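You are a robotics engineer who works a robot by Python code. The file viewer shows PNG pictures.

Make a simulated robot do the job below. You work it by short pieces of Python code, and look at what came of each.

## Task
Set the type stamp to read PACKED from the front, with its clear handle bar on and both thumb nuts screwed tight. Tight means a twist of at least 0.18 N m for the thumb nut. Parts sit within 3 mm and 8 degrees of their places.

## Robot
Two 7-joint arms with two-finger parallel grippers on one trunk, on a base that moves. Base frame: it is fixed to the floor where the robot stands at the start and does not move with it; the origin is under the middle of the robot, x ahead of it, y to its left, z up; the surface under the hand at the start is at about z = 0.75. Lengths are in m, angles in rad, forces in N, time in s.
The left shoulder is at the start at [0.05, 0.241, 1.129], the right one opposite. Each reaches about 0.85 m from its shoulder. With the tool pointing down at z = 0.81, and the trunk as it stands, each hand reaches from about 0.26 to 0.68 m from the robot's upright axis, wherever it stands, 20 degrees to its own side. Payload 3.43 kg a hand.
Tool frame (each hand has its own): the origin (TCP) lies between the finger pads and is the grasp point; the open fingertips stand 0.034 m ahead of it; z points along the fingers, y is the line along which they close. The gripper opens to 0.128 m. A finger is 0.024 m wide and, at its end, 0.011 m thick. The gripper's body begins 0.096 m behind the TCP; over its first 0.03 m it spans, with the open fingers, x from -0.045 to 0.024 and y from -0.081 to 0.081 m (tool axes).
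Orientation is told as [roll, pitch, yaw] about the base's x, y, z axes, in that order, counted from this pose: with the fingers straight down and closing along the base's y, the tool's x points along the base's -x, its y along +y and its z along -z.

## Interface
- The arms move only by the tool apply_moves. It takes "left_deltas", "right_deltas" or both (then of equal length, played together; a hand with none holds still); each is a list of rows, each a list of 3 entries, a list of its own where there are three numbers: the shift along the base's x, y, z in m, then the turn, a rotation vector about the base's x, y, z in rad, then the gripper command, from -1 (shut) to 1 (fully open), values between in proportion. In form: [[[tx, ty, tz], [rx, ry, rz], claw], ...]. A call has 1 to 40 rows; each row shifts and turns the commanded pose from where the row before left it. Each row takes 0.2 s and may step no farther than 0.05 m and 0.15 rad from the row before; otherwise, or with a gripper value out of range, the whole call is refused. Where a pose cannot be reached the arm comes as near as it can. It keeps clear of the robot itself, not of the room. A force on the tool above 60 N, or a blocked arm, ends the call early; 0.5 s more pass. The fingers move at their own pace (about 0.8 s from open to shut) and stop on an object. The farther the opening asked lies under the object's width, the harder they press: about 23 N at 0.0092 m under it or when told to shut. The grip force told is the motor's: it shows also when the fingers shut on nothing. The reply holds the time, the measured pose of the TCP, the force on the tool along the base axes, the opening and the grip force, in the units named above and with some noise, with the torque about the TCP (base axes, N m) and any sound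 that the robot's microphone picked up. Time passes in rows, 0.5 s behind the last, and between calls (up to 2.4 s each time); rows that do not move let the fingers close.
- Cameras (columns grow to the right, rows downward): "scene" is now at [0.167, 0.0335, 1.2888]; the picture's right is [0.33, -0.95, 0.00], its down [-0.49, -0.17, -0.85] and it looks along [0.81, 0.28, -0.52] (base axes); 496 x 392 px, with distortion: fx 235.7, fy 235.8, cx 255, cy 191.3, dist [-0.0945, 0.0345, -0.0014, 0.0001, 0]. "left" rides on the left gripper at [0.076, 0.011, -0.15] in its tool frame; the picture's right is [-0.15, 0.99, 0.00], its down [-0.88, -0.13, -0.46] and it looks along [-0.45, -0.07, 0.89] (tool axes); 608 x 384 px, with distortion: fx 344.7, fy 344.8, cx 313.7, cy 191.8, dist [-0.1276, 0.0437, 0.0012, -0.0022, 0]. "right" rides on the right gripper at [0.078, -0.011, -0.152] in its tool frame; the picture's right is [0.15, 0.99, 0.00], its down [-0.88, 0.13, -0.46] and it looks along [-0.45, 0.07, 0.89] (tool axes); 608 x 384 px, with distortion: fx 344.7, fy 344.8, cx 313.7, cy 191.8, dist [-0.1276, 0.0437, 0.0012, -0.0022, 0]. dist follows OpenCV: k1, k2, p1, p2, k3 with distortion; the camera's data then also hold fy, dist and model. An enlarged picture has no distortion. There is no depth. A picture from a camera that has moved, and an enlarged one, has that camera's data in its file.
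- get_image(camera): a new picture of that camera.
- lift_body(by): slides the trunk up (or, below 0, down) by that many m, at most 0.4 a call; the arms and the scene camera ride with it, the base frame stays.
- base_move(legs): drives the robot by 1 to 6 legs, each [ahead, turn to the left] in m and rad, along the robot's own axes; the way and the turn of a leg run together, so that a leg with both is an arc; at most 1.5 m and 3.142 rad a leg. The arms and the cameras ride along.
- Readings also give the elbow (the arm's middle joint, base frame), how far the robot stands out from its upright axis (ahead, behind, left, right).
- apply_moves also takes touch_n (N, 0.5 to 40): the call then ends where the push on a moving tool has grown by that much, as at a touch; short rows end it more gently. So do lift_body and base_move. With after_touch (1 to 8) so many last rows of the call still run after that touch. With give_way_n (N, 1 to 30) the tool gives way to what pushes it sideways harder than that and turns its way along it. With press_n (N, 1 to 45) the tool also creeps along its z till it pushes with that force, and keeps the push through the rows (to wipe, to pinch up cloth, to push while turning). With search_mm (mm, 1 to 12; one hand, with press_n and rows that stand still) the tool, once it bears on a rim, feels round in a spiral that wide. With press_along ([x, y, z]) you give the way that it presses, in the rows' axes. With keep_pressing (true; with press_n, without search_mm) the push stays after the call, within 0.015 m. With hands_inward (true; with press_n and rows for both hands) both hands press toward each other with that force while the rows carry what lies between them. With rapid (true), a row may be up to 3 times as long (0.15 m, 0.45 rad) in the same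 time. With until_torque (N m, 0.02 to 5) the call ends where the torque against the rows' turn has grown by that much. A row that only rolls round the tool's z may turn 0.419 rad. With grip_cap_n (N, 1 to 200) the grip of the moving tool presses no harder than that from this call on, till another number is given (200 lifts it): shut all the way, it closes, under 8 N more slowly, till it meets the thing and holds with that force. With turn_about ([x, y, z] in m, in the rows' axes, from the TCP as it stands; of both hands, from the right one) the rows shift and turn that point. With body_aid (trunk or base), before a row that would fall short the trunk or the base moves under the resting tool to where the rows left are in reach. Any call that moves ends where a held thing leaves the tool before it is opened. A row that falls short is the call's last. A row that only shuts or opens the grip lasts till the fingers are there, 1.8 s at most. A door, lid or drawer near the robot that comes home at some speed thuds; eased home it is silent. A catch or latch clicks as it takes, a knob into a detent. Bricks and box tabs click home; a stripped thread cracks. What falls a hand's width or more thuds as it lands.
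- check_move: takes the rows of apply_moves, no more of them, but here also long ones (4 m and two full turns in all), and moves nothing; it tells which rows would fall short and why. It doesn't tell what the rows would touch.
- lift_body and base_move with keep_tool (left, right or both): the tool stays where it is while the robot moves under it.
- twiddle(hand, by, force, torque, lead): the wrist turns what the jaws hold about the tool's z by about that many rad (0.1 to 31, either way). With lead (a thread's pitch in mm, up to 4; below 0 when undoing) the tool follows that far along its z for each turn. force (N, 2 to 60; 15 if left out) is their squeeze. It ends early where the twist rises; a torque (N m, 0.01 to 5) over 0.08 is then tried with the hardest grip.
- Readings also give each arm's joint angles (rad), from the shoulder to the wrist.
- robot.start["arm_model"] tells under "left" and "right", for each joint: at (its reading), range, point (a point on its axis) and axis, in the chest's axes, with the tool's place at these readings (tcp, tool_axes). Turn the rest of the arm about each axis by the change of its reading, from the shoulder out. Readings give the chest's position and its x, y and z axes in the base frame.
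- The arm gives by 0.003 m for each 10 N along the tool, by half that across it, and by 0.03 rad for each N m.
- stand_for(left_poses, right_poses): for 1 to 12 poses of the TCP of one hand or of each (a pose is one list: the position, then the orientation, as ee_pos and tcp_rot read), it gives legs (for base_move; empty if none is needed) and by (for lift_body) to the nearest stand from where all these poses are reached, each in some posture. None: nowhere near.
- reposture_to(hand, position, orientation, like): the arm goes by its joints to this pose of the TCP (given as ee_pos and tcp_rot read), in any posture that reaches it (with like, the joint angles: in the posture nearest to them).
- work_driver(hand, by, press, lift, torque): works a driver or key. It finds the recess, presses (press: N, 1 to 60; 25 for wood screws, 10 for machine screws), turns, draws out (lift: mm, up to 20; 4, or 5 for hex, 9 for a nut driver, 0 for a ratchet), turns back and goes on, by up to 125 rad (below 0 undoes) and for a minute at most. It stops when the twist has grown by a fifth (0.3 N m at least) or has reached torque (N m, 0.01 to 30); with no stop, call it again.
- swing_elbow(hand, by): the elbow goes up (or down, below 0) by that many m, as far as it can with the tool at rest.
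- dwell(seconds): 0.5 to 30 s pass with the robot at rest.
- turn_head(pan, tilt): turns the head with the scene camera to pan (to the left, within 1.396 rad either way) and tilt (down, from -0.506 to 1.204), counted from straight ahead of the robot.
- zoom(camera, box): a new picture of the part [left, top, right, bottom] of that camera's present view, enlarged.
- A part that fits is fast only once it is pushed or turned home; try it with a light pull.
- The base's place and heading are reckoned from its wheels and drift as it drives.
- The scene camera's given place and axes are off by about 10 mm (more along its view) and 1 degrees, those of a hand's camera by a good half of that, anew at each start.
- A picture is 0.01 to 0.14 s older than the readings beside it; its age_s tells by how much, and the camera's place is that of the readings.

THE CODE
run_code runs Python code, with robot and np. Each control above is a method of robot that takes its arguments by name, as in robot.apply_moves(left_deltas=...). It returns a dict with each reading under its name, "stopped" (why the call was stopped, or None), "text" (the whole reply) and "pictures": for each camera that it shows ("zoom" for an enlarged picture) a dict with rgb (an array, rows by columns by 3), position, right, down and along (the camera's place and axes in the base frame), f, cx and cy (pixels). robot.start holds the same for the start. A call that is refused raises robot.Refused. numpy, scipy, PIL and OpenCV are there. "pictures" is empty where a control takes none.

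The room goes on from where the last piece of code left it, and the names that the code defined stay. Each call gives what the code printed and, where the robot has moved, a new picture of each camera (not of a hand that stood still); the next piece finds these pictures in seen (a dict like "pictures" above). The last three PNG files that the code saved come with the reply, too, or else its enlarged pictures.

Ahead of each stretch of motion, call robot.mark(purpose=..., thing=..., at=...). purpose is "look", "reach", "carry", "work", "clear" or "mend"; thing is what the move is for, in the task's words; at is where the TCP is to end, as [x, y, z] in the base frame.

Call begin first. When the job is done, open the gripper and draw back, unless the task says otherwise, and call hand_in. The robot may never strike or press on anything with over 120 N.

Request:
begin()

```text
The code runs in /workdir/runs/start0.
time: 0.0
left_ee_pos: [0.3963, 0.4468, 1.0586]
left_tcp_rot: [-0.002, 0.001, 0.0]
left_wrist_force: [-1.0, -0.5, 0.1]
left_ft_torque: [-0.01, -0.01, 0.0]
left_width: 0.1277
left_gripper_force: 0.1
left_joint angles: [-0.255, 2.039, 0.412, 1.686, 2.035, -1.635, 0.286]
left_elbow: [0.1038, 0.5129, 1.265]
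right_ee_pos: [0.44, 0.0161, 1.0164]
right_tcp_rot: [0.0, -0.001, 0.0]
right_wrist_force: [0.4, 0.3, -0.4]
right_ft_torque: [0.02, 0.0, 0.03]
right_width: 0.1281
right_gripper_force: 0.1
right_joint angles: [1.578, 0.089, -1.175, 1.447, 1.527, -1.965, 1.353]
right_elbow: [0.3603, -0.25, 1.1395]
trunk travel left (down, up): [-0.3, 0.101]
robot x, y, heading: [0.0006, 0.0002, 0.003]
stands out: [0.485, 0.28, 0.582, 0.315]
chest position: [-0.0009, 0.0003, 1.1298]
chest axes: [[1.0, 0.0, 0.0], [0.0, 1.0, 0.0], [0.0, 0.0, 1.0]]
head pan, tilt: [0.333, 0.552]
at 0 s; pictures: scene, right, left
```

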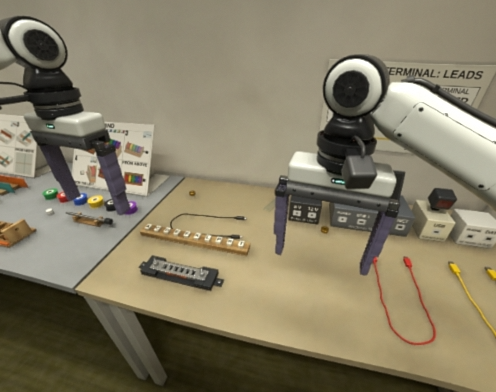

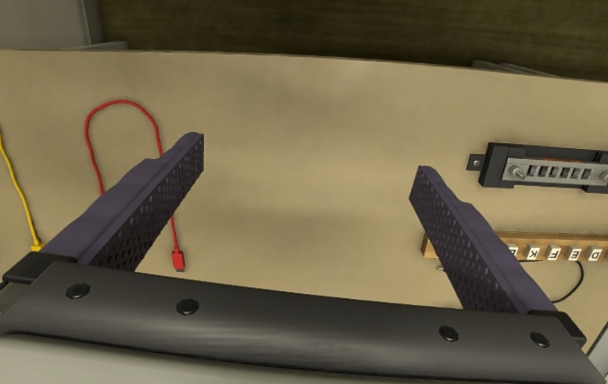

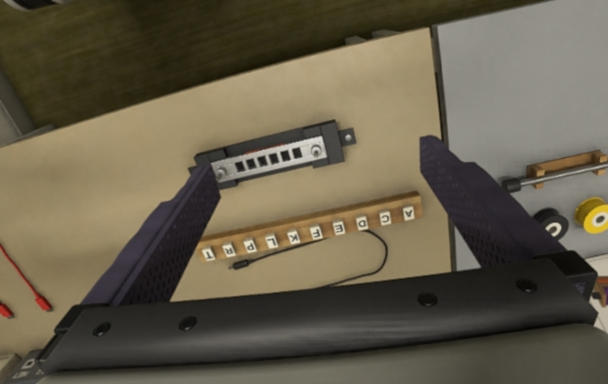

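```python
import numpy as np, cv2
from PIL import Image
print(robot.start.keys())
for k,v in robot.start['pictures'].items():
    print(k,{a:(b if a!='rgb' else b.shape) for a,b in v.items()})
print(robot.start['arm_model'])
z1=robot.zoom(camera='scene',box=[120,205,270,305])
z2=robot.zoom(camera='left',box=[180,100,380,220])
z3=robot.zoom(camera='left',box=[180,170,440,290])
```

```text
dict_keys(['stopped', 'text', 'time', 'left_ee_pos', 'left_tcp_rot', 'left_wrist_force', 'left_ft_torque', 'left_width', 'left_gripper_force', 'left_joint angles', 'left_elbow', 'right_ee_pos', 'right_tcp_rot', 'right_wrist_force', 'right_ft_torque', 'right_width', 'right_gripper_force', 'right_joint angles', 'right_elbow', 'trunk travel left (down, up)', 'robot x, y, heading', 'stands out', 'chest position', 'chest axes', 'head pan, tilt', 'pictures', 'arm_model'])
scene {'position': array([0.167 , 0.0335, 1.2888]), 'right': array([ 0.3267, -0.9451,  0.    ]), 'down': array([-0.4946, -0.1709, -0.8522]), 'along': array([ 0.8054,  0.2784, -0.5233]), 'f': 235.7, 'cx': 255.0, 'cy': 191.3, 'fy': 235.8, 'dist': array([-0.0945,  0.0345, -0.0014,  0.0001,  0.    ]), 'model': 'radial', 'age_s': 0.02, 'rgb': (392, 496, 3)}
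right {'position': array([0.3637, 0.0057, 1.1707]), 'right': array([-0.1476,  0.9891, -0.    ]), 'down': array([0.8805, 0.1314, 0.4556]), 'along': array([ 0.4506,  0.0672, -0.8902]), 'f': 344.7, 'cx': 313.7, 'cy': 191.8, 'fy': 344.8, 'dist': array([-0.1276,  0.0437,  0.0012, -0.0022,  0.    ]), 'model': 'radial', 'age_s': 0.02, 'rgb': (384, 608, 3)}
left {'position': array([0.3203, 0.4577, 1.2077]), 'right': array([1.476e-01, 9.890e-01, 1.000e-04]), 'down': array([ 0.8801, -0.1314,  0.4562]), 'along': array([ 0.4512, -0.0673, -0.8898]), 'f': 344.7, 'cx': 313.7, 'cy': 191.8, 'fy': 344.8, 'dist': array([-0.1276,  0.0437,  0.0012, -0.0022,  0.    ]), 'model': 'radial', 'age_s': 0.043, 'rgb': (384, 608, 3)}
{'left': {'at': [-0.25447, 2.0382, 0.41155, 1.68564, 2.03453, -1.63502, 0.28588], 'range': [[-1.15192, 2.96706], [-0.40143, 2.56563], [-2.56563, 2.56563], [0.03491, 2.51327], [-2.86234, 2.86234], [-2.00713, 2.00713], [-3.00197, 3.00197]], 'point': [[0.05, 0.1767, 0.0], [0.05, 0.2411, 0.0], [0.0605, 0.3242, 0.0406], [0.1047, 0.5143, 0.1375], [0.2011, 0.5046, 0.1526], [0.3964, 0.4472, 0.1657], [0.3964, 0.4472, 0.1107]], 'axis': [[0.0, -1.0, 0.0], [0.9678, 0.0, -0.2517], [-0.1134, -0.8927, -0.4361], [0.1813, 0.413, -0.8925], [-0.9574, 0.2814, -0.0642], [-0.282, -0.9594, -0.0001], [0.0, -0.0001, 1.0]], 'slides': [False, False, False, False, False, False, False], 'tcp': [0.3964, 0.4472, -0.0703], 'tool_axes': [[-1.0, 0.0, 0.0], [0.0, 1.0, 0.0001], [0.0, 0.0001, -1.0]]}, 'right': {'at': [1.57848, 0.08849, -1.17426, 1.44723, 1.52716, -1.96576, 1.35176], 'range': [[-1.15192, 2.96706], [-0.40143, 2.56563], [-2.56563, 2.56563], [0.03491, 2.51327], [-2.86234, 2.86234], [-2.00713, 2.00713], [-3.00197, 3.00197]], 'point': [[0.05, -0.1768, 0.0], [0.05, -0.2412, 0.0], [0.1426, -0.2494,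 0.0007], [0.3603, -0.2501, 0.0101], [0.3992, -0.1677, 0.0463], [0.4401, 0.0161, 0.1248], [0.4402, 0.0161, 0.0698]], 'axis': [[0.0, -1.0, 0.0], [0.0077, 0.0, -1.0], [0.9961, -0.0883, 0.0076], [-0.0412, -0.3848, 0.9221], [0.2007, 0.9009, 0.3849], [0.976, -0.2176, 0.0002], [0.0002, 0.0001, -1.0]], 'slides': [False, False, False, False, False, False, False], 'tcp': [0.4402, 0.0161, -0.1112], 'tool_axes': [[-1.0, 0.0003, -0.0002], [0.0003, 1.0, 0.0001], [0.0002, 0.0001, -1.0]]}}
at 0 s; pictures: 002_zoom.png, 003_zoom.png, 004_zoom.png
```

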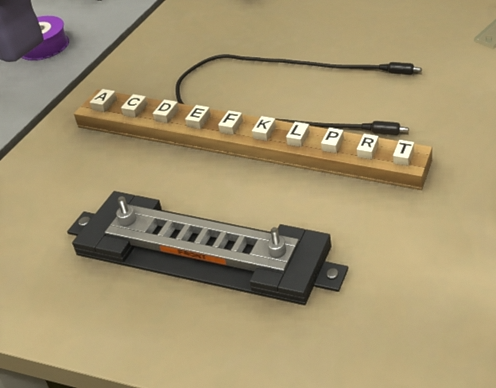

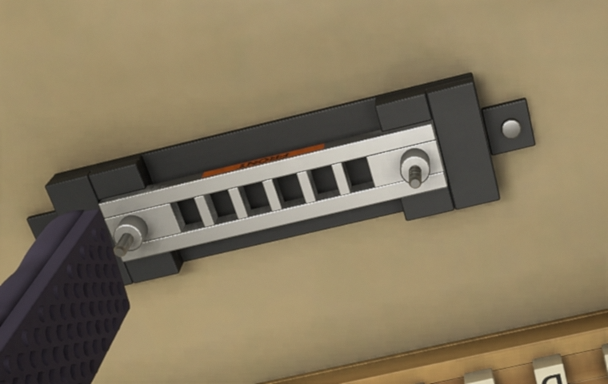

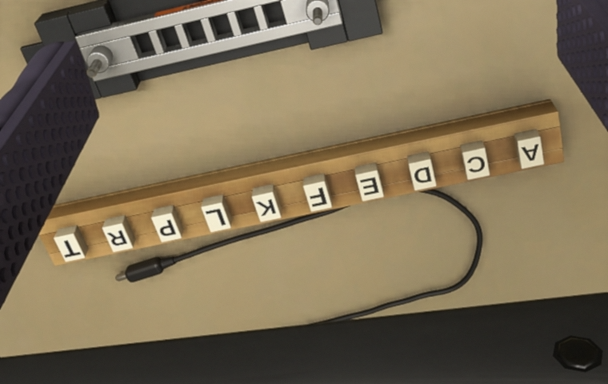

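```python
z1=robot.zoom(camera='scene',box=[150,160,350,280])
z2=robot.zoom(camera='scene',box=[280,180,400,270])
z3=robot.zoom(camera='scene',box=[0,110,200,270])
```

```text
at 0 s; pictures: 005_zoom.png, 006_zoom.png, 007_zoom.png
```

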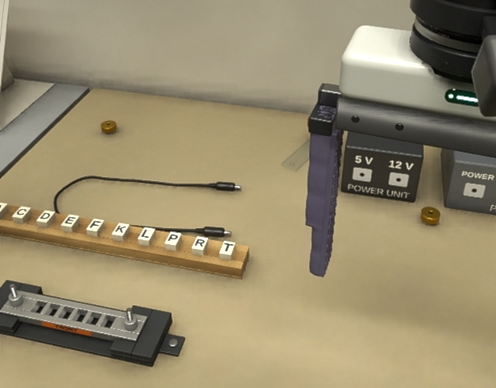

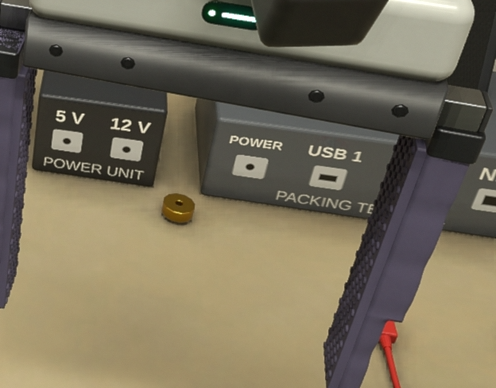

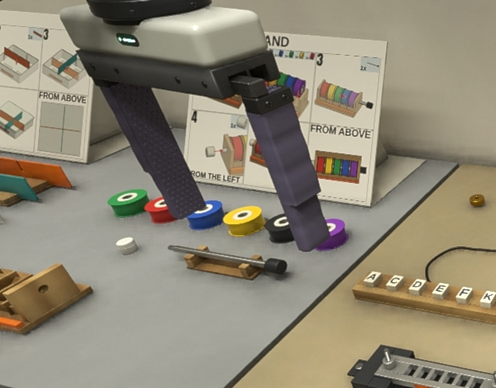

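```python
def ray(p,u,v):
    K=np.array([[p['f'],0,p['cx']],[0,p.get('fy',p['f']),p['cy']],[0,0,1.]])
    d=p.get('dist',None)
    if d is not None and np.any(d):
        xy=cv2.undistortPointsIter(np.array([[[u,v]]],float),K,np.array(d,float),None,None,(3,100,1e-9))[0,0]
    else:
        xy=[(u-p['cx'])/K[0,0],(v-p['cy'])/K[1,1]]
    r=xy[0]*np.array(p['right'])+xy[1]*np.array(p['down'])+np.array(p['along'])
    return np.array(p['position']),r/np.linalg.norm(r)
def onz(p,u,v,z):
    o,r=ray(p,u,v); return o+r*(z-o[2])/r[2]
def proj(p,P):
    P=np.atleast_2d(P)-np.array(p['position'])
    c=np.stack([P@np.array(p['right']),P@np.array(p['down']),P@np.array(p['along'])],1)
    K=np.array([[p['f'],0,p['cx']],[0,p.get('fy',p['f']),p['cy']],[0,0,1.]])
    d=p.get('dist',None)
    d=np.zeros(5) if d is None else np.array(d,float)
    return cv2.projectPoints(c,np.zeros(3),np.zeros(3),K,d)[0][:,0]
def tri(obs):
    A=np.zeros((3,3));b=np.zeros(3)
    for p,u,v in obs:
        o,r=ray(p,u,v);M=np.eye(3)-np.outer(r,r);A+=M;b+=M@o
    X=np.linalg.solve(A,b)
    res=[np.linalg.norm(np.cross(X-ray(p,u,v)[0],ray(p,u,v)[1])) for p,u,v in obs]
    return X,res
S=robot.start['pictures']
z1=robot.zoom(camera='scene',box=[250,190,320,245])
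z2=robot.zoom(camera='scene',box=[135,245,230,300])
z3=robot.zoom(camera='right',box=[450,120,608,220])
print(z1.keys(), {a:(b if a!='rgb' else b.shape) for a,b in z1['pictures']['zoom'].items()})
for n,(u,v) in dict(nut1=(193.5,193.5),nut2=(325,229),bar=(269,223),studL=(158,268),studR=(203,278),A=(151,228),T=(242,243)).items():
    print(n,onz(S['scene'],u,v,0.76))
```

```text
dict_keys(['stopped', 'text', '6.97 times; it has an f, cx and cy of its own', 'pictures']) {'position': array([0.167 , 0.0335, 1.2888]), 'right': array([ 0.3267, -0.9451,  0.    ]), 'down': array([-0.4946, -0.1709, -0.8522]), 'along': array([ 0.8054,  0.2784, -0.5233]), 'f': 1641.9, 'cx': 36.3, 'cy': 9.2, 'age_s': 0.02, 'rgb': (388, 496, 3)}
nut1 [0.87842995 0.55592954 0.76      ]
nut2 [0.82557451 0.00708835 0.76      ]
bar [0.79524787 0.19847423 0.76      ]
studL [0.49556444 0.43949618 0.76      ]
studR [0.51011261 0.30129255 0.76      ]
A [0.6320451  0.57667243 0.76      ]
T [0.67125123 0.25144188 0.76      ]
at 0 s; pictures: 008_zoom.png, 009_zoom.png, 010_zoom.png
```

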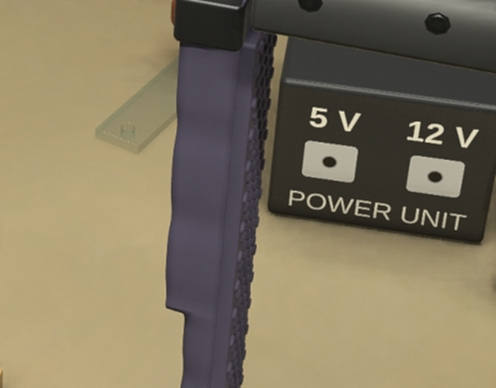

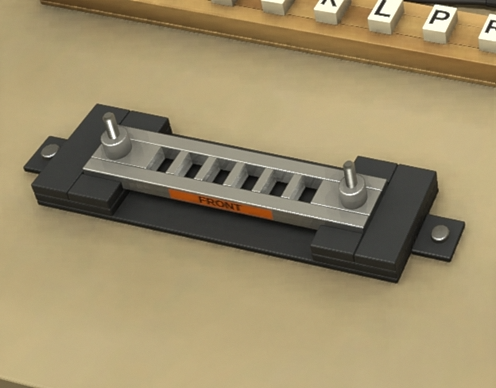

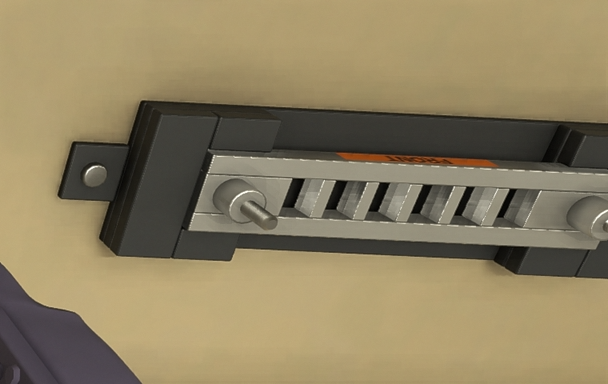

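```python
def save(p,name,scale=1):
    im=Image.fromarray(p['rgb'].astype(np.uint8))
    if scale!=1: im=im.resize((int(im.width*scale),int(im.height*scale)),Image.LANCZOS)
    im.save(name)
for uv in [(78,291),(250,345),(430,388),(184,177)]:
    print('scene edge',onz(S['scene'],*uv,0.75))
for uv in [(0,148),(200,85),(432,27)]:
    print('left edge',onz(S['left'],*uv,0.75))
for uv in [(0,48),(300,55),(600,80)]:
    print('right edge',onz(S['right'],*uv,0.75))
zs=robot.zoom(camera='scene',box=[135,245,230,300])['pictures']['zoom']
zl=robot.zoom(camera='left',box=[180,100,380,220])['pictures']['zoom']
zr=robot.zoom(camera='right',box=[450,120,608,220])['pictures']['zoom']
print('screwL',tri([(zs,48,152),(zl,511,128)]))
print('screwR',tri([(zs,440,232),(zr,93,175)]))
print('studR top',tri([(zs,350,164),(zr,270,223),(zl,119,250)]))
print('studL top',tri([(zs,108,116),(zl,416,182)]))
save(S['scene'],'s.png',2.5)
```

```text
scene edge [0.3591698  0.60059497 0.75      ]
scene edge [0.39334933 0.12320349 0.75      ]
scene edge [ 0.4274283  -0.22883816  0.75      ]
scene edge [1.00880117 0.69203823 0.75      ]
left edge [ 0.40815071 -0.03412091  0.75      ]
left edge [0.37408666 0.29867878 0.75      ]
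left edge [0.3462743  0.60292236 0.75      ]
right edge [ 0.43786579 -0.36789272  0.75      ]
right edge [ 0.4026857  -0.00441427  0.75      ]
right edge [0.3645589  0.37440795 0.75      ]
screwL (array([0.475728  , 0.47975684, 0.77200247]), [np.float64(0.007117133848359964), np.float64(0.00711713384836012)])
screwR (array([0.49455366, 0.23774445, 0.78340472]), [np.float64(0.007710096303554168), np.float64(0.007710096303554194)])
studR top (array([0.49937021, 0.29884567, 0.79524097]), [np.float64(0.012484950772572752), np.float64(0.0059735461639938755), np.float64(0.008169158664977522)])
studL top (array([0.48239407, 0.43576905, 0.80756536]), [np.float64(0.008281196211596224), np.float64(0.00828119621159633)])
at 0 s; pictures: s.png
```

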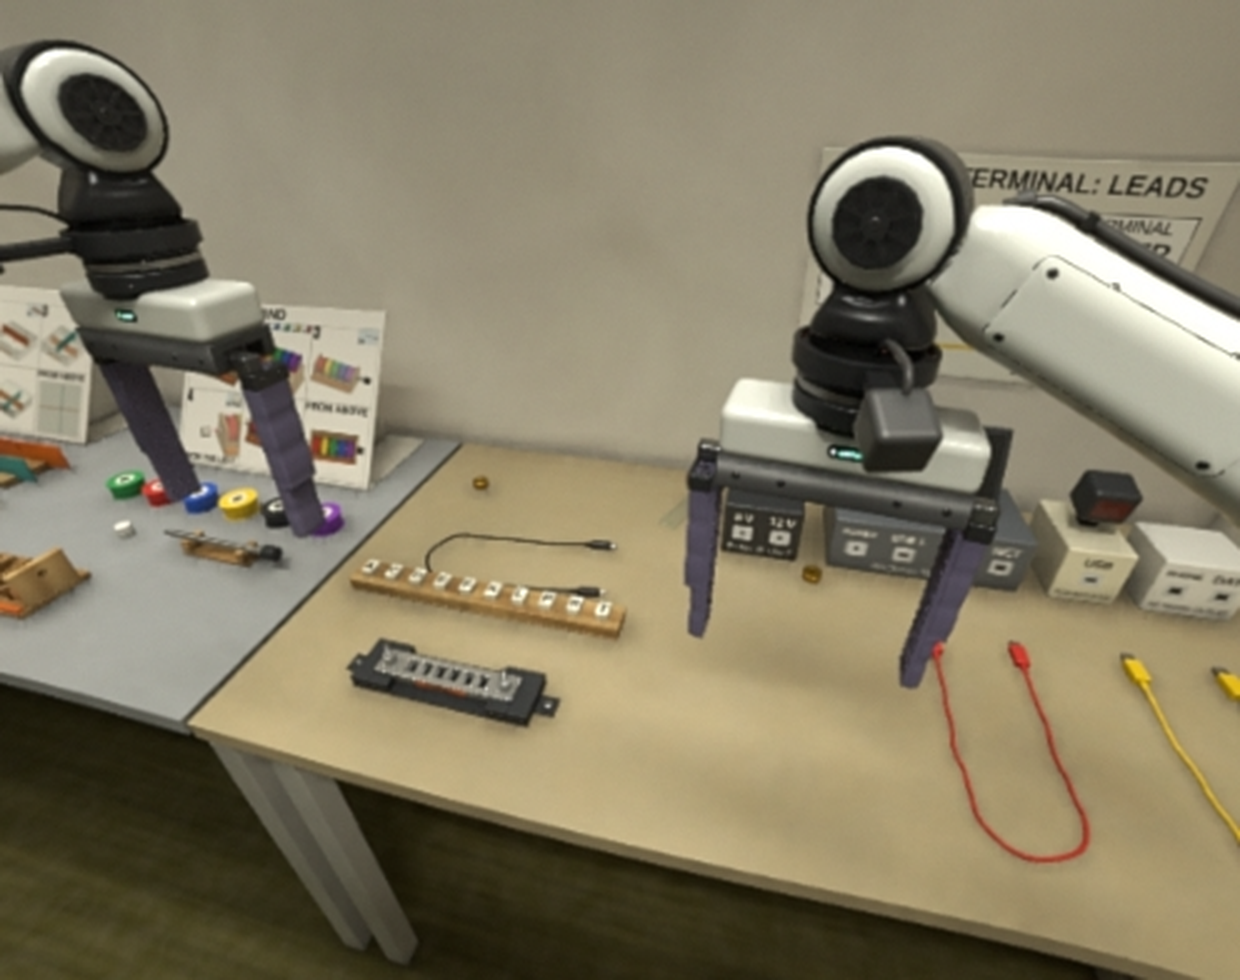

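```python
y0=0.095
L=[[0.49,0.365,0.82,0,0,y0],[0.63,0.56,0.80,0,0,y0],[0.65,0.3,0.80,0,0,y0]]
print(robot.stand_for(left_poses=L)['text'])
print(robot.stand_for(left_poses=L+[[0.88,0.556,0.785,0,0,y0]])['text'])
print(robot.stand_for(left_poses=L+[[0.88,0.556,0.785,0,0,y0]],right_poses=[[0.826,0.007,0.785,0,0,y0],[0.85,0.19,0.785,0,0,y0]])['text'])
robot.mark(purpose='look',thing='room between the base and the table',at=[0.3963,0.4468,1.0586])
r=robot.turn_head(pan=0.333,tilt=1.2)
print(r['text'])
```

```text
legs: [[0.0, 0.785], [0.2121, 0.0], [0.0, -0.785]]
by: 0.0
legs: [[0.0, 1.107], [0.3354, 0.0], [0.0, -1.63]]
by: -0.2
legs: None
by: None
time: 1.4
left_ee_pos: [0.3963, 0.4468, 1.0587]
left_tcp_rot: [-0.002, 0.001, 0.0]
left_wrist_force: [0.3, -0.4, 0.4]
left_ft_torque: [-0.01, -0.02, 0.0]
left_width: 0.1277
left_gripper_force: 0.1
left_joint angles: [-0.255, 2.039, 0.412, 1.686, 2.035, -1.635, 0.286]
left_elbow: [0.1038, 0.5129, 1.265]
right_ee_pos: [0.44, 0.0161, 1.0164]
right_tcp_rot: [0.0, -0.001, 0.0]
right_wrist_force: [0.1, -0.4, 0.0]
right_ft_torque: [-0.03, 0.0, 0.01]
right_width: 0.1281
right_gripper_force: 0.2
right_joint angles: [1.578, 0.089, -1.175, 1.447, 1.527, -1.965, 1.353]
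right_elbow: [0.3603, -0.25, 1.1395]
trunk travel left (down, up): [-0.3, 0.101]
robot x, y, heading: [0.0006, 0.0002, 0.003]
stands out: [0.485, 0.28, 0.582, 0.315]
chest position: [-0.0009, 0.0003, 1.1299]
chest axes: [[1.0, 0.0, 0.0], [0.0, 1.0, 0.0], [0.0, 0.0, 1.0]]
head pan, tilt: [0.333, 1.199]
at 1 s; pictures: scene
```

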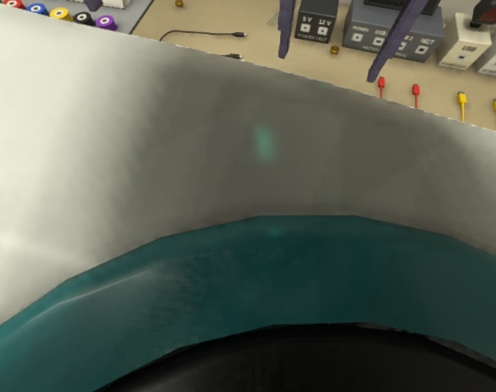

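```python
p=seen['scene'];print({a:(b if a!='rgb' else b.shape) for a,b in p.items()})
for P in [[0.88,0.556,0.785],[0.826,0.007,0.785],[0.85,0.19,0.785],[0.9,0.17,0.785]]:
    print(P,'L',robot.stand_for(left_poses=[P+[0,0,y0]])['text'].replace('\n',' '))
    print(P,'R',robot.stand_for(right_poses=[P+[0,0,y0]])['text'].replace('\n',' '))
cur=np.array([0.3963,0.4468,1.0586])
for x in [0.6,0.64,0.66,0.68,0.7,0.72]:
    r=robot.check_move(left_deltas=[[list(np.array([x,0.26,0.79])-cur),[0,0,0],1]])
    print(x,r['text'])
```

```text
{'position': array([0.128 , 0.0201, 1.2336]), 'right': array([ 0.3267, -0.9451,  0.    ]), 'down': array([-0.8808, -0.3044, -0.3625]), 'along': array([ 0.3427,  0.1184, -0.932 ]), 'f': 235.7, 'cx': 255.0, 'cy': 191.3, 'fy': 235.8, 'dist': array([-0.0945,  0.0345, -0.0014,  0.0001,  0.    ]), 'model': 'radial', 'age_s': 0.021, 'rgb': (392, 496, 3)}
[0.88, 0.556, 0.785] L legs: [[0.0, 1.107], [0.3354, 0.0], [0.0, -2.154]] by: -0.1
[0.88, 0.556, 0.785] R legs: [[0.0, 1.107], [0.3354, 0.0], [0.0, 0.464]] by: -0.1
[0.826, 0.007, 0.785] L legs: [[0.0, -0.588], [0.2704, 0.0], [0.0, 0.326]] by: -0.1
[0.826, 0.007, 0.785] R legs: [[0.0, 0.785], [0.3182, 0.0], [0.0, -0.524]] by: -0.1
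[0.85, 0.19, 0.785] L legs: [[0.0, 0.464], [0.1677, 0.0], [0.0, -1.511]] by: 0.0
[0.85, 0.19, 0.785] R legs: [[0.0, 0.785], [0.2121, 0.0], [0.0, 0.262]] by: 0.0
[0.9, 0.17, 0.785] L legs: [[0.0, 0.464], [0.1677, 0.0], [0.0, -1.511]] by: -0.1
[0.9, 0.17, 0.785] R legs: [[0.225, 0.0], [0.0, 1.571]] by: -0.2
0.6 left hand would fall short: row 1 (row 1: joint 1, 2 at its end (1 is at the shoulder); short by 0.09 m and 0.0 rad; another posture of the arm reaches the last pose; with body_aid the robot looks for a place from which the rows are in reach)
0.64 left hand would fall short: row 1 (row 1: joint 1, 2 at its end (1 is at the shoulder); short by 0.124 m and 0.0 rad; another posture of the arm reaches the last pose; with body_aid the robot looks for a place from which the rows are in reach)
0.66 left hand would fall short: row 1 (row 1: joint 1, 2 at its end (1 is at the shoulder); short by 0.141 m and 0.0 rad; the last pose is in reach with the trunk moved by -0.05 m; with body_aid the robot looks for a place from which the rows are in reach)
0.68 left hand would fall short: row 1 (row 1: joint 1, 2 at its end (1 is at the shoulder); short by 0.16 m and 0.0 rad; no clear posture reaches the last pose from here; it does with the base 0.1 m ahead and 0.0 to the left; it does with the tool turned by [0.367, -0.367, 0.0] rad about the base axes; with body_aid the robot looks for a place from which the rows are in reach)
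0.7 left hand would fall short: row 1 (row 1: joint 1, 2 at its end (1 is at the shoulder); short by 0.178 m and 0.0 rad; no clear posture reaches the last pose from here; it does with the base 0.1 m ahead and 0.0 to the left; it does with the tool turned by [0.0, -0.524, 0.0] rad about the base axes; with body_aid the robot looks for a place from which the rows are in reach)
0.72 left hand would fall short: row 1 (row 1: joint 1, 2 at its end (1 is at the shoulder); short by 0.196 m and 0.0 rad; no clear posture reaches the last pose from here; it does with the base 0.2 m ahead and 0.0 to the left; it does with the tool turned by [0.0, -0.524, 0.0] rad about the base axes; with body_aid the robot looks for a place from which the rows are in reach)
at 1 s; pictures: scene
```

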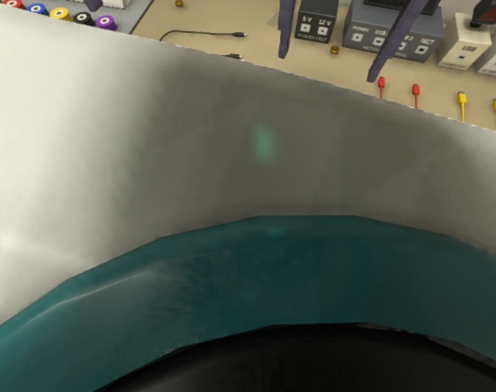

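```python
z=robot.zoom(camera='left',box=[0,0,160,100])
z=robot.zoom(camera='left',box=[280,0,480,126])
z=robot.zoom(camera='right',box=[0,0,200,126])
for zz in [0.1,0.2,0.3,0.5,0.7]:
    print(zz,onz(S['left'],20,12,zz),onz(S['left'],60,2,zz))
```

```text
0.1 [ 0.13708989 -0.42025709  0.1       ] [ 0.13421344 -0.28339892  0.1       ]
0.2 [ 0.15362958 -0.34099762  0.2       ] [ 0.15101281 -0.21649462  0.2       ]
0.3 [ 0.17016926 -0.26173816  0.3       ] [ 0.16781217 -0.14959032  0.3       ]
0.5 [ 0.20324864 -0.10321923  0.5       ] [ 0.2014109  -0.01578172  0.5       ]
0.7 [0.23632801 0.0552997  0.7       ] [0.23500963 0.11802688 0.7       ]
at 1 s; pictures: 034_zoom.png, 035_zoom.png, 036_zoom.png
```

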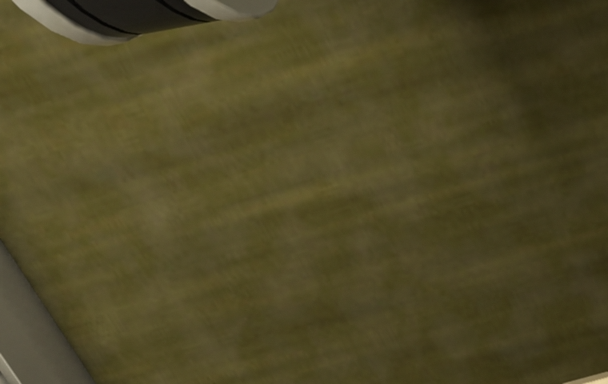

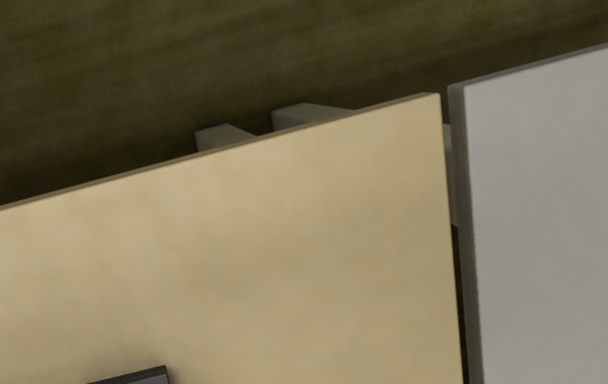

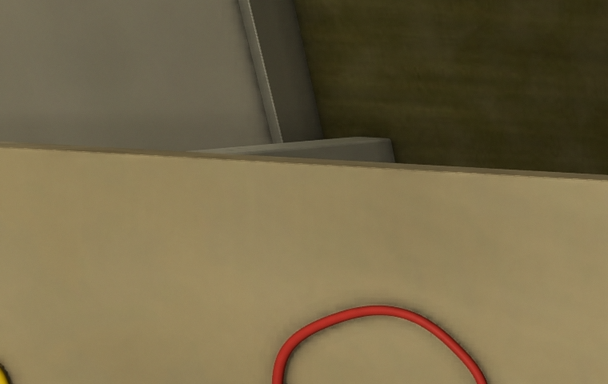

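```python
def stand(L=None,R=None):
    kw={}
    if L is not None: kw['left_poses']=L
    if R is not None: kw['right_poses']=R
    r=robot.stand_for(**kw)
    if r['legs'] is None: return None
    x,y,h=0,0,0
    for a,t in r['legs']:
        x+=a*np.cos(h+t/2);y+=a*np.sin(h+t/2);h+=t
    return np.round([x,y,h,r['by']],3)
for x in [0.75,0.8,0.85,0.9,0.95,1.0,1.05,1.1,1.3]:
    print(x,stand(L=[[x,0.25,0.95,0,0,0]]),stand(L=[[x,0.35,0.95,0,0,0]],R=[[x,-0.15,0.95,0,0,0]]))
```

```text
0.75 [0.225 0.    0.    0.   ] [0.225 0.075 0.    0.   ]
0.8 [ 0.225 -0.075 -0.262  0.   ] [0.225 0.075 0.    0.   ]
0.85 [ 0.15   0.075 -1.047  0.   ] [0.225 0.075 0.    0.   ]
0.9 [ 0.15   0.15  -1.048  0.   ] None
0.95 [ 0.15   0.15  -1.048  0.   ] None
1.0 None None
1.05 None None
1.1 None None
1.3 None None
at 1 s; pictures: scene
```

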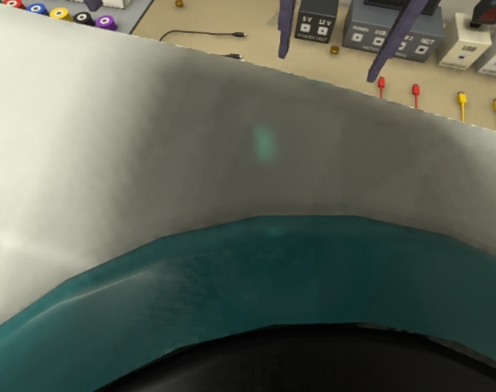

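```python
for P in [[-1.0,0.25],[-1.3,0.25],[-1.8,0.2],[0.2,1.3],[0.2,1.6]]:
    print(P,stand(L=[P+[0.95,0,0,0]]))
for y in [0.15,0.225,0.3,0.375,0.45]:
    print(y,[stand(L=[[x,y+0.241,0.95,0,0,0]],R=[[x,y-0.241,0.95,0,0,0]]) for x in [0.72,0.78,0.85]])
```

```text
[-1.0, 0.25] [-0.6  0.   0.   0. ]
[-1.3, 0.25] [-0.9  0.   0.   0. ]
[-1.8, 0.2] None
[0.2, 1.3] [0.  0.6 0.  0. ]
[0.2, 1.6] [0.  0.9 0.  0. ]
0.15 [array([0.225, 0.   , 0.   , 0.   ]), array([0.225, 0.15 , 0.   , 0.   ]), array([0.225, 0.15 , 0.   , 0.   ])]
0.225 [array([0.225, 0.075, 0.   , 0.   ]), array([0.225, 0.225, 0.   , 0.   ]), array([0.225, 0.225, 0.   , 0.   ])]
0.3 [array([0.225, 0.15 , 0.   , 0.   ]), array([0.225, 0.225, 0.   , 0.   ]), None]
0.375 [array([0.225, 0.225, 0.   , 0.   ]), array([0.225, 0.225, 0.   , 0.   ]), None]
0.45 [array([0.225, 0.225, 0.   , 0.   ]), array([0.225, 0.225, 0.   , 0.   ]), None]
at 1 s; pictures: scene
```

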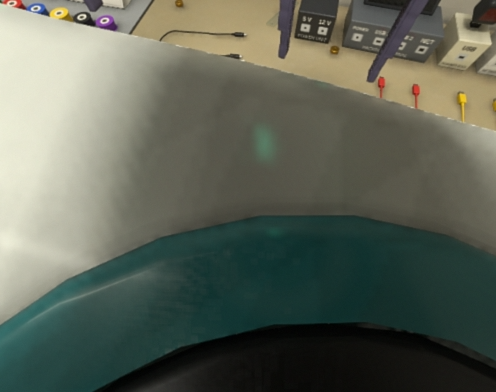

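```python
from scipy.spatial.transform import Rotation as Rot
from scipy.optimize import least_squares
def Rz(a): return Rot.from_rotvec([0,0,a]).as_matrix()
for h in [-0.524,-0.262,0.262,0.524,0.785]:
    b=np.array([0.225,0.225,0])
    Lp=list(b+Rz(h)@[0.62,0.241,0.95])+[0,0,h]; Rp=list(b+Rz(h)@[0.62,-0.241,0.95])+[0,0,h]
    print(h,stand(L=[Lp],R=[Rp]))
AM=robot.start['arm_model']
def fk(hand,q,full=False):
    m=AM[hand];R=np.eye(3);t=np.zeros(3);pts=[]
    for i in range(7):
        a=np.array(m['axis'][i]);a/=np.linalg.norm(a);p=np.array(m['point'][i])
        pts.append(R@p+t)
        Ri=Rot.from_rotvec(a*(q[i]-m['at'][i])).as_matrix()
        t=R@(p-Ri@p)+t;R=R@Ri
    P=R@np.array(m['tcp'])+t;A=R@np.array(m['tool_axes']).T
    return (P,A,pts) if full else (P,A)
R0=np.diag([-1.,1,-1])
def Rtool(rpy): return Rot.from_euler('xyz',rpy).as_matrix()@R0
def ik(hand,P,A,q0,w=0.002):
    rg=np.array(AM[hand]['range']);mid=rg.mean(1);half=(rg[:,1]-rg[:,0])/2
    def f(q):
        p,a=fk(hand,q)
        return np.r_[p-P,0.3*Rot.from_matrix(a@A.T).as_rotvec(),w*((q-mid)/half)**3]
    s=least_squares(f,np.clip(q0,rg[:,0]+1e-3,rg[:,1]-1e-3),bounds=(rg[:,0],rg[:,1]))
    return s.x,np.linalg.norm(s.fun[:6]),np.min(np.minimum(s.x-rg[:,0],rg[:,1]-s.x))
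def tochest(P,yaw,st):
    return Rz(-st[2])@(np.array(P)-[st[0],st[1],st[3]]),Rz(-st[2])@Rtool([0,0,yaw])
rng=np.random.default_rng(0)
def postures(hand,P,yaw,st,n=25):
    rg=np.array(AM[hand]['range']);out=[]
    for i in range(n):
        q,e,m=ik(hand,*tochest(P,yaw,st),rng.uniform(rg[:,0],rg[:,1]))
        if e<0.002 and not any(np.abs(q-o[0]).max()<0.15 for o in out): out.append((q,m))
    return sorted(out,key=lambda o:-o[1])
st=[0.195,0.235,0.25,1.13]
for yaw in [y0+np.pi/2,y0-np.pi/2]:
  for nm,P in dict(stamp=[0.49,0.365,0.82],A=[0.62,0.56,0.81],Pp=[0.645,0.32,0.81]).items():
    for q,m in postures('left',P,yaw,st,14):
        print(round(yaw,2),nm,np.round(q,2),round(m,2),'elbow',np.round(fk('left',q,True)[2][3],2))
```

```text
-0.524 [ 0.225 -0.075 -0.262  0.   ]
-0.262 [ 0.225 -0.075 -0.262  0.   ]
0.262 [0.225 0.225 0.261 0.   ]
0.524 None
0.785 None
1.67 stamp [ 1.58  0.4  -1.84  2.11 -1.7   1.34 -0.  ] 0.4 elbow [ 0.34  0.34 -0.  ]
1.67 stamp [ 1.03  0.4  -1.31  2.11  1.15 -1.84  3.  ] 0.0 elbow [ 0.3   0.34 -0.15]
1.67 A [ 1.49  0.72 -1.72  1.61 -1.64  1.37 -0.82] 0.63 elbow [ 0.3   0.43 -0.02]
1.67 A [ 1.41  0.72 -1.61  1.61  1.44 -1.43  2.32] 0.58 elbow [ 0.29  0.43 -0.04]
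1.67 Pp [ 1.51  0.09 -1.76  1.38 -1.59  1.37 -0.42] 0.49 elbow [ 0.36  0.25 -0.02]
1.67 Pp [ 1.42  0.1  -1.64  1.38  1.44 -1.46  2.71] 0.29 elbow [ 0.36  0.25 -0.05]
-1.48 stamp [ 1.54  0.41 -1.8   2.11  1.42 -1.38 -0.01] 0.4 elbow [ 0.34  0.35 -0.01]
-1.48 stamp [ 1.03  0.4  -1.31  2.11 -1.99  1.84  3.  ] 0.0 elbow [ 0.3   0.34 -0.15]
-1.48 A [ 1.47  0.72 -1.7   1.61 -1.65  1.38  2.32] 0.62 elbow [ 0.3   0.43 -0.03]
-1.48 Pp [ 1.46  0.1  -1.69  1.38  1.48 -1.42 -0.43] 0.5 elbow [ 0.36  0.25 -0.04]
-1.48 Pp [ 1.5   0.09 -1.75  1.38 -1.6   1.38  2.72] 0.28 elbow [ 0.36  0.25 -0.03]
at 1 s; pictures: scene
```

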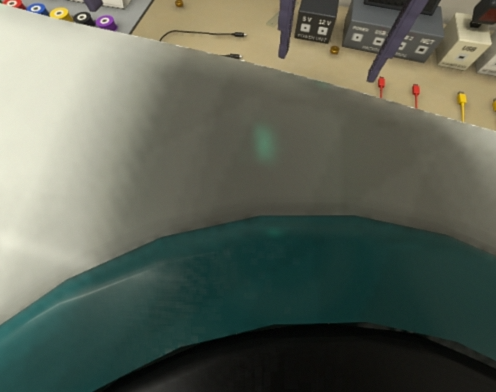

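```python
for b in [(0.225,0.225),(0.225,0.15),(0.225,0.075),(0.225,0.0),(0.225,-0.075),(0.225,-0.15),(0.15,0.3),(0.15,0.225)]:
    out=[]
    for h in [-0.785,-0.524,-0.262,0,0.262,0.524,0.785,1.047]:
        bb=np.array([*b,0])
        Lp=[list(bb+Rz(h)@[0.63,0.241,0.95])+[0,0,h],list(bb+Rz(h)@[0.3,0.77,0.95])+[0,0,h]]; Rp=[list(bb+Rz(h)@[0.63,-0.241,0.95])+[0,0,h],list(bb+Rz(h)@[0.3,-0.77,0.95])+[0,0,h]]
        s=stand(L=Lp,R=Rp)
        out.append(f"{h:+.2f}:"+('None' if s is None else ('OK' if np.allclose(s[:3],[*b,h],atol=0.01) else str(s))))
    print(b,out)
```

```text
(0.225, 0.225) ['-0.79:None', '-0.52:None', '-0.26:None', '+0.00:None', '+0.26:None', '+0.52:None', '+0.79:None', '+1.05:None']
(0.225, 0.15) ['-0.79:None', '-0.52:None', '-0.26:None', '+0.00:None', '+0.26:None', '+0.52:None', '+0.79:None', '+1.05:None']
(0.225, 0.075) ['-0.79:None', '-0.52:None', '-0.26:None', '+0.00:None', '+0.26:None', '+0.52:None', '+0.79:None', '+1.05:None']
(0.225, 0.0) ['-0.79:None', '-0.52:None', '-0.26:None', '+0.00:None', '+0.26:None', '+0.52:None', '+0.79:None', '+1.05:None']
(0.225, -0.075) ['-0.79:None', '-0.52:None', '-0.26:None', '+0.00:None', '+0.26:None', '+0.52:None', '+0.79:None', '+1.05:None']
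(0.225, -0.15) ['-0.79:None', '-0.52:None', '-0.26:None', '+0.00:None', '+0.26:None', '+0.52:None', '+0.79:None', '+1.05:None']
(0.15, 0.3) ['-0.79:None', '-0.52:None', '-0.26:None', '+0.00:None', '+0.26:None', '+0.52:None', '+0.79:None', '+1.05:None']
(0.15, 0.225) ['-0.79:None', '-0.52:None', '-0.26:None', '+0.00:[0.225 0.225 0.    0.   ]', '+0.26:[0.225 0.225 0.261 0.   ]', '+0.52:None', '+0.79:None', '+1.05:None']
at 1 s; pictures: scene
```

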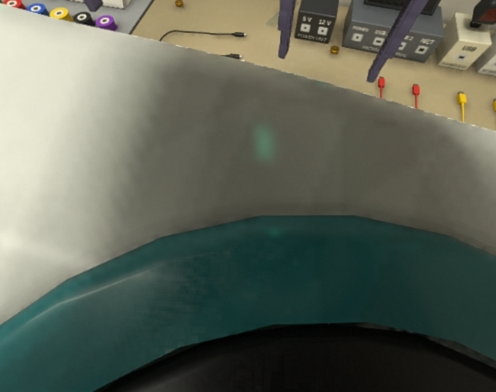

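```python
for b in [(0.225,0.225),(0.225,0.075),(0.225,-0.075),(0.15,0.3),(0.15,0.225)]:
    out=[]
    for h in [-0.785,-0.524,-0.262,0,0.262,0.524,0.785,1.047]:
        bb=np.array([*b,0])
        Lp=[list(bb+Rz(h)@[0.60,0.241,0.95])+[0,0,h],list(bb+Rz(h)@[0.35,0.66,0.95])+[0,0,h]]; Rp=[list(bb+Rz(h)@[0.60,-0.241,0.95])+[0,0,h],list(bb+Rz(h)@[0.35,-0.66,0.95])+[0,0,h]]
        s=stand(L=Lp,R=Rp)
        out.append(f"{h:+.2f}:"+('None' if s is None else ('OK' if np.allclose(s[:3],[*b,h],atol=0.01) else str(s))))
    print(b,out)
```

```text
(0.225, 0.225) ['-0.79:None', '-0.52:None', '-0.26:None', '+0.00:OK', '+0.26:OK', '+0.52:None', '+0.79:None', '+1.05:None']
(0.225, 0.075) ['-0.79:None', '-0.52:None', '-0.26:None', '+0.00:OK', '+0.26:[0.225 0.15  0.262 0.   ]', '+0.52:None', '+0.79:None', '+1.05:None']
(0.225, -0.075) ['-0.79:None', '-0.52:None', '-0.26:[ 0.225 -0.15  -0.262  0.   ]', '+0.00:OK', '+0.26:[0.225 0.    0.262 0.   ]', '+0.52:None', '+0.79:None', '+1.05:None']
(0.15, 0.3) ['-0.79:[ 0.15   0.15  -1.048  0.   ]', '-0.52:[ 0.15   0.225 -0.523  0.   ]', '-0.26:[0.225 0.225 0.    0.   ]', '+0.00:[0.225 0.225 0.    0.   ]', '+0.26:[0.225 0.225 0.261 0.   ]', '+0.52:OK', '+0.79:None', '+1.05:OK']
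(0.15, 0.225) ['-0.79:[ 0.15   0.075 -1.047  0.   ]', '-0.52:[ 0.15   0.15  -0.524  0.   ]', '-0.26:[0.225 0.225 0.    0.   ]', '+0.00:[0.225 0.225 0.    0.   ]', '+0.26:[0.225 0.225 0.261 0.   ]', '+0.52:[0.225 0.225 0.261 0.   ]', '+0.79:[0.15  0.3   1.048 0.   ]', '+1.05:[0.15  0.3   1.048 0.   ]']
at 1 s; pictures: scene
```

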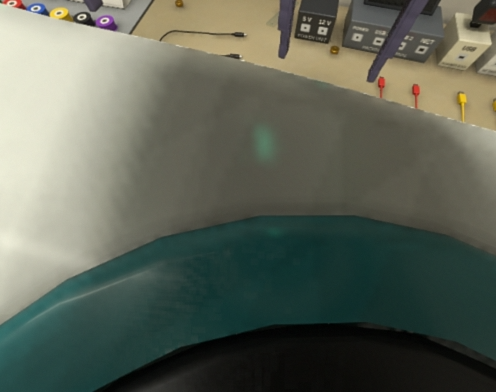

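```python
def odo(legs,s=(0,0,0)):
    x,y,h=s
    for a,t in legs:
        c=a*np.sinc(t/2/np.pi);x+=c*np.cos(h+t/2);y+=c*np.sin(h+t/2);h+=t
    return np.array([x,y,h])
goal=np.array([0.182,0.235,0.45])
def mk(v): return [[0.06,v[0]],[v[1],0.0],[0.06,goal[2]-0.003-v[0]]]
s=least_squares(lambda v:(odo(mk(v),(0.0006,0.0002,0.003))-goal)[:2],[1,0.2])
legs=[[float(a),float(b)] for a,b in mk(s.x)];print(legs)
robot.mark(purpose='reach',thing='type stamp and its type rack',at=[0.344,0.81,1.059])
robot.turn_head(pan=-0.3,tilt=0.68)
r=robot.base_move(legs=legs)
print(r['text'])
```

```text
[[0.06, 1.0698982571298774], [0.1875402197522599, 0.0], [0.06, -0.6228982571298773]]
time: 8.8
left_ee_pos: [0.3534, 0.7926, 1.0583]
left_tcp_rot: [-0.003, -0.001, 0.431]
left_wrist_force: [-0.6, -0.3, -0.5]
left_ft_torque: [-0.02, -0.01, -0.01]
left_width: 0.1277
left_gripper_force: 0.1
left_joint angles: [-0.255, 2.039, 0.412, 1.684, 2.035, -1.635, 0.284]
left_elbow: [0.0627, 0.7332, 1.2707]
right_ee_pos: [0.5748, 0.4195, 1.0176]
right_tcp_rot: [0.001, 0.001, 0.432]
right_wrist_force: [0.7, 0.3, -0.3]
right_ft_torque: [0.02, -0.01, 0.03]
right_width: 0.1281
right_gripper_force: 0.0
right_joint angles: [1.578, 0.089, -1.173, 1.449, 1.527, -1.965, 1.353]
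right_elbow: [0.6128, 0.1478, 1.1401]
trunk travel left (down, up): [-0.3, 0.101]
robot x, y, heading: [0.1786, 0.22, 0.428]
stands out: [0.485, 0.28, 0.582, 0.315]
chest position: [0.1811, 0.2209, 1.1292]
chest axes: [[0.9086, 0.4176, 0.0002], [-0.4176, 0.9086, -0.0002], [-0.0003, 0.0001, 1.0]]
head pan, tilt: [-0.298, 0.679]
at 9 s; pictures: scene, right, left
```

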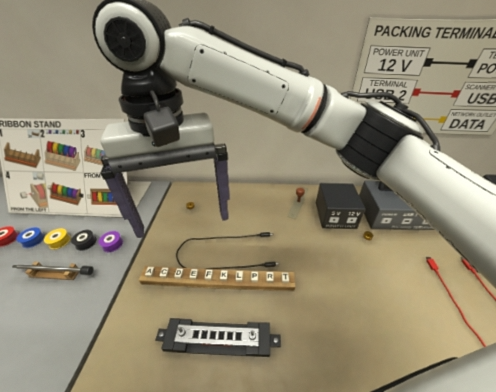

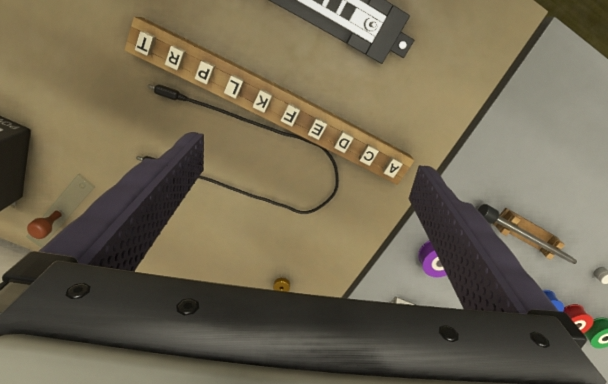

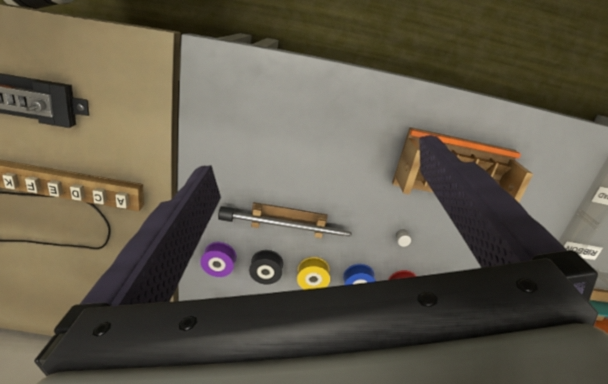

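```python
V1={k:v for k,v in seen.items()}
st1=r
def Z(cam,box): return robot.zoom(camera=cam,box=box)['pictures']['zoom']
s_stamp=Z('scene',[150,290,290,380])
s_rack=Z('scene',[135,235,305,320])
s_bar=Z('scene',[265,175,335,230])
```

```text
at 9 s; pictures: 192_zoom.png, 193_zoom.png, 194_zoom.png
```

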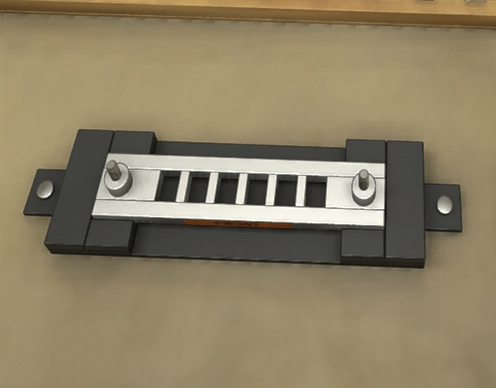

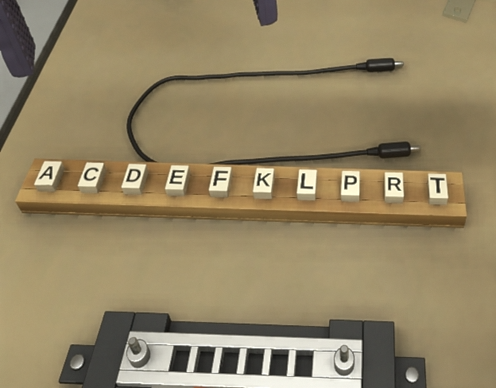

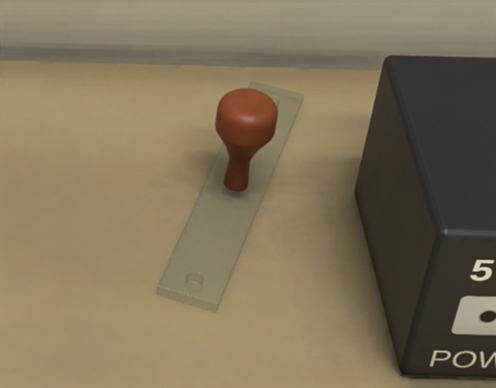

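```python
r_bar=Z('right',[0,160,140,250])
r_rack=Z('right',[120,10,420,200])
l_stamp=Z('left',[0,60,240,220])
```

```text
at 9 s; pictures: 195_zoom.png, 196_zoom.png, 197_zoom.png
```

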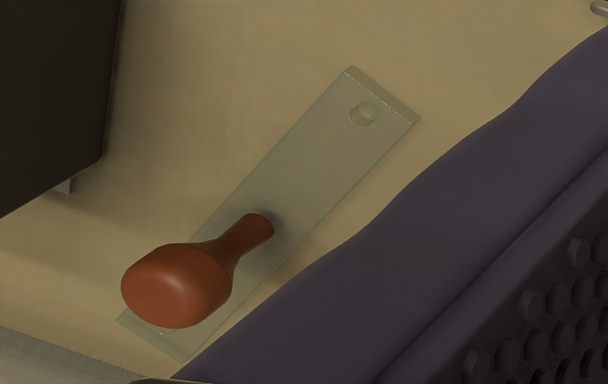

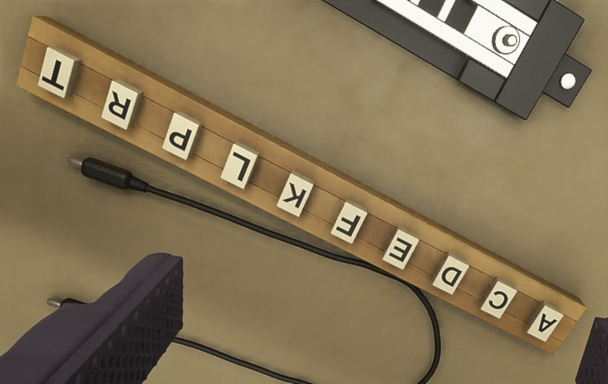

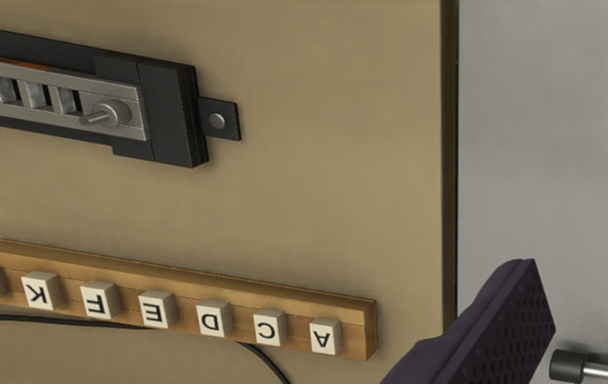

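```python
np.set_printoptions(precision=4,suppress=True,linewidth=160)
sl=dict(A=(48,174),C=(91,175),D=(133,176),E=(176,178),F=(219,179),K=(263,181),L=(306,182),P=(350,184),R=(394,185),T=(438,186))
rl=dict(A=(545,324),C=(499,301),D=(450,276),E=(400,251),F=(348,225),K=(293,197),L=(237,168),P=(179,138),R=(119,107),T=(56,74))
ll=dict(A=(322,339),C=(267,330),D=(211,321),E=(153,313),F=(96,304),K=(37,294))
for k in sl:
    print(k,'s-r',*tri([(s_rack,*sl[k]),(r_rack,*rl[k])]), ('l-r',tri([(l_stamp,*ll[k]),(r_rack,*rl[k])])) if k in ll else '')
print('screwL',tri([(l_stamp,217,121),(r_rack,568,81)]),tri([(s_stamp,45,188),(r_rack,568,81)]))
print('studL',tri([(l_stamp,83,121),(r_rack,511,40)]),tri([(s_stamp,111,165),(r_rack,511,40)]))
for z in [0.8,0.81]: print('studs',onz(s_stamp,111,165,z),onz(s_stamp,364,173,z))
print('hole',tri([(s_bar,194,277),(r_bar,363,115)]))
print('knob top',tri([(s_bar,247,104),(r_bar,168,295)]))
print('corner',tri([(s_bar,157,289),(r_bar,345,71)]),tri([(s_bar,217,304),(r_bar,414,124)]))
print('far corner',tri([(s_bar,303,94),(r_bar,186,364)]))
print('nut1',tri([(V1['scene'],190,205),(V1['right'],282,286)]))
print('nut2',onz(V1['scene'],368,235,0.76))
```

```text
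A s-r [0.5827 0.5261 0.8326] [np.float64(0.0015554006199941489), np.float64(0.0015554006199944123)] ('l-r', (array([0.5972, 0.5589, 0.7614]), [np.float64(0.0009035359005453076), np.float64(0.0009035359005455039)]))
C s-r [0.5868 0.4958 0.8306] [np.float64(0.002594837140201171), np.float64(0.002594837140201069)] ('l-r', (array([0.6012, 0.5229, 0.7603]), [np.float64(0.0009391229741652129), np.float64(0.0009391229741653161)]))
D s-r [0.5904 0.4648 0.8296] [np.float64(0.0028249447959648832), np.float64(0.0028249447959648637)] ('l-r', (array([0.6056, 0.4859, 0.7583]), [np.float64(0.000606403159455954), np.float64(0.0006064031594559155)]))
E s-r [0.5954 0.4346 0.8244] [np.float64(0.0034866216147663785), np.float64(0.0034866216147662254)] ('l-r', (array([0.6098, 0.449 , 0.7582]), [np.float64(0.0002701183179813448), np.float64(0.000270118317981321)]))
F s-r [0.6    0.4032 0.8213] [np.float64(0.004070373247735142), np.float64(0.004070373247735205)] ('l-r', (array([0.6143, 0.412 , 0.7565]), [np.float64(8.45589567987865e-05), np.float64(8.455895679865132e-05)]))
K s-r [0.6048 0.3708 0.8168] [np.float64(0.004482350445904079), np.float64(0.004482350445904267)] ('l-r', (array([0.6186, 0.3739, 0.7547]), [np.float64(2.5778183328940458e-05), np.float64(2.5778183328851326e-05)]))
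L s-r [0.6085 0.3383 0.8153] [np.float64(0.004914245450823236), np.float64(0.004914245450823092)] 
P s-r [0.6131 0.3051 0.8112] [np.float64(0.005413070112025831), np.float64(0.005413070112025931)] 
R s-r [0.6173 0.2717 0.8089] [np.float64(0.006083348141620759), np.float64(0.006083348141620854)] 
T s-r [0.6209 0.2381 0.8078] [np.float64(0.0066093801030987515), np.float64(0.006609380103098649)] 
screwL (array([0.4718, 0.4805, 0.7378]), [np.float64(0.0014997436152998905), np.float64(0.0014997436153000368)]) (array([0.4768, 0.4629, 0.7991]), [np.float64(0.002427279967198474), np.float64(0.0024272799671986147)])
studL (array([0.4765, 0.4324, 0.7772]), [np.float64(0.0017085214485946507), np.float64(0.001708521448594826)]) (array([0.4811, 0.4209, 0.8326]), [np.float64(0.00328770006852538), np.float64(0.0032877000685253366)])
studs [0.4929 0.4292 0.8   ] [0.5073 0.2902 0.8   ]
studs [0.4897 0.4257 0.81  ] [0.5038 0.2897 0.81  ]
hole (array([0.838 , 0.2217, 0.7864]), [np.float64(0.007381170217464189), np.float64(0.007381170217464089)])
knob top (array([0.906 , 0.2027, 0.8258]), [np.float64(0.008066915580040352), np.float64(0.00806691558004047)])
corner (array([0.7748, 0.2387, 0.8439]), [np.float64(0.003938622935921076), np.float64(0.003938622935921017)]) (array([0.9048, 0.2047, 0.7019]), [np.float64(0.010389108934541324), np.float64(0.010389108934541076)])
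far corner (array([1.0943, 0.1513, 0.6897]), [np.float64(0.007999786745384362), np.float64(0.007999786745384206)])
nut1 (array([0.7765, 0.5011, 0.8517]), [np.float64(0.00444659385005765), np.float64(0.004446593850057644)])
nut2 [ 0.8174 -0.0027  0.76  ]
at 9 s; pictures: none, as the robot has not moved
```

```python
import os,glob
print(os.getcwd(),sorted(glob.glob('*'))[:20],len(glob.glob('*')))
im=Image.open('002_zoom.png');print(im.info)
save(S['left'],'a.png',2.5);save(S['right'],'b.png',2.5);save(V1['scene'],'c.png',2.5)
```

```text
/workdir/runs/start0 ['now.json', 'pics', 'printed.txt', 's.png'] 4
Traceback (most recent call last):
  File "code17", line 4, in <module>
    im=Image.open('002_zoom.png');print(im.info)
FileNotFoundError: [Errno 2] No such file or directory: '002_zoom.png'
at 9 s; pictures: none, as the robot has not moved
```

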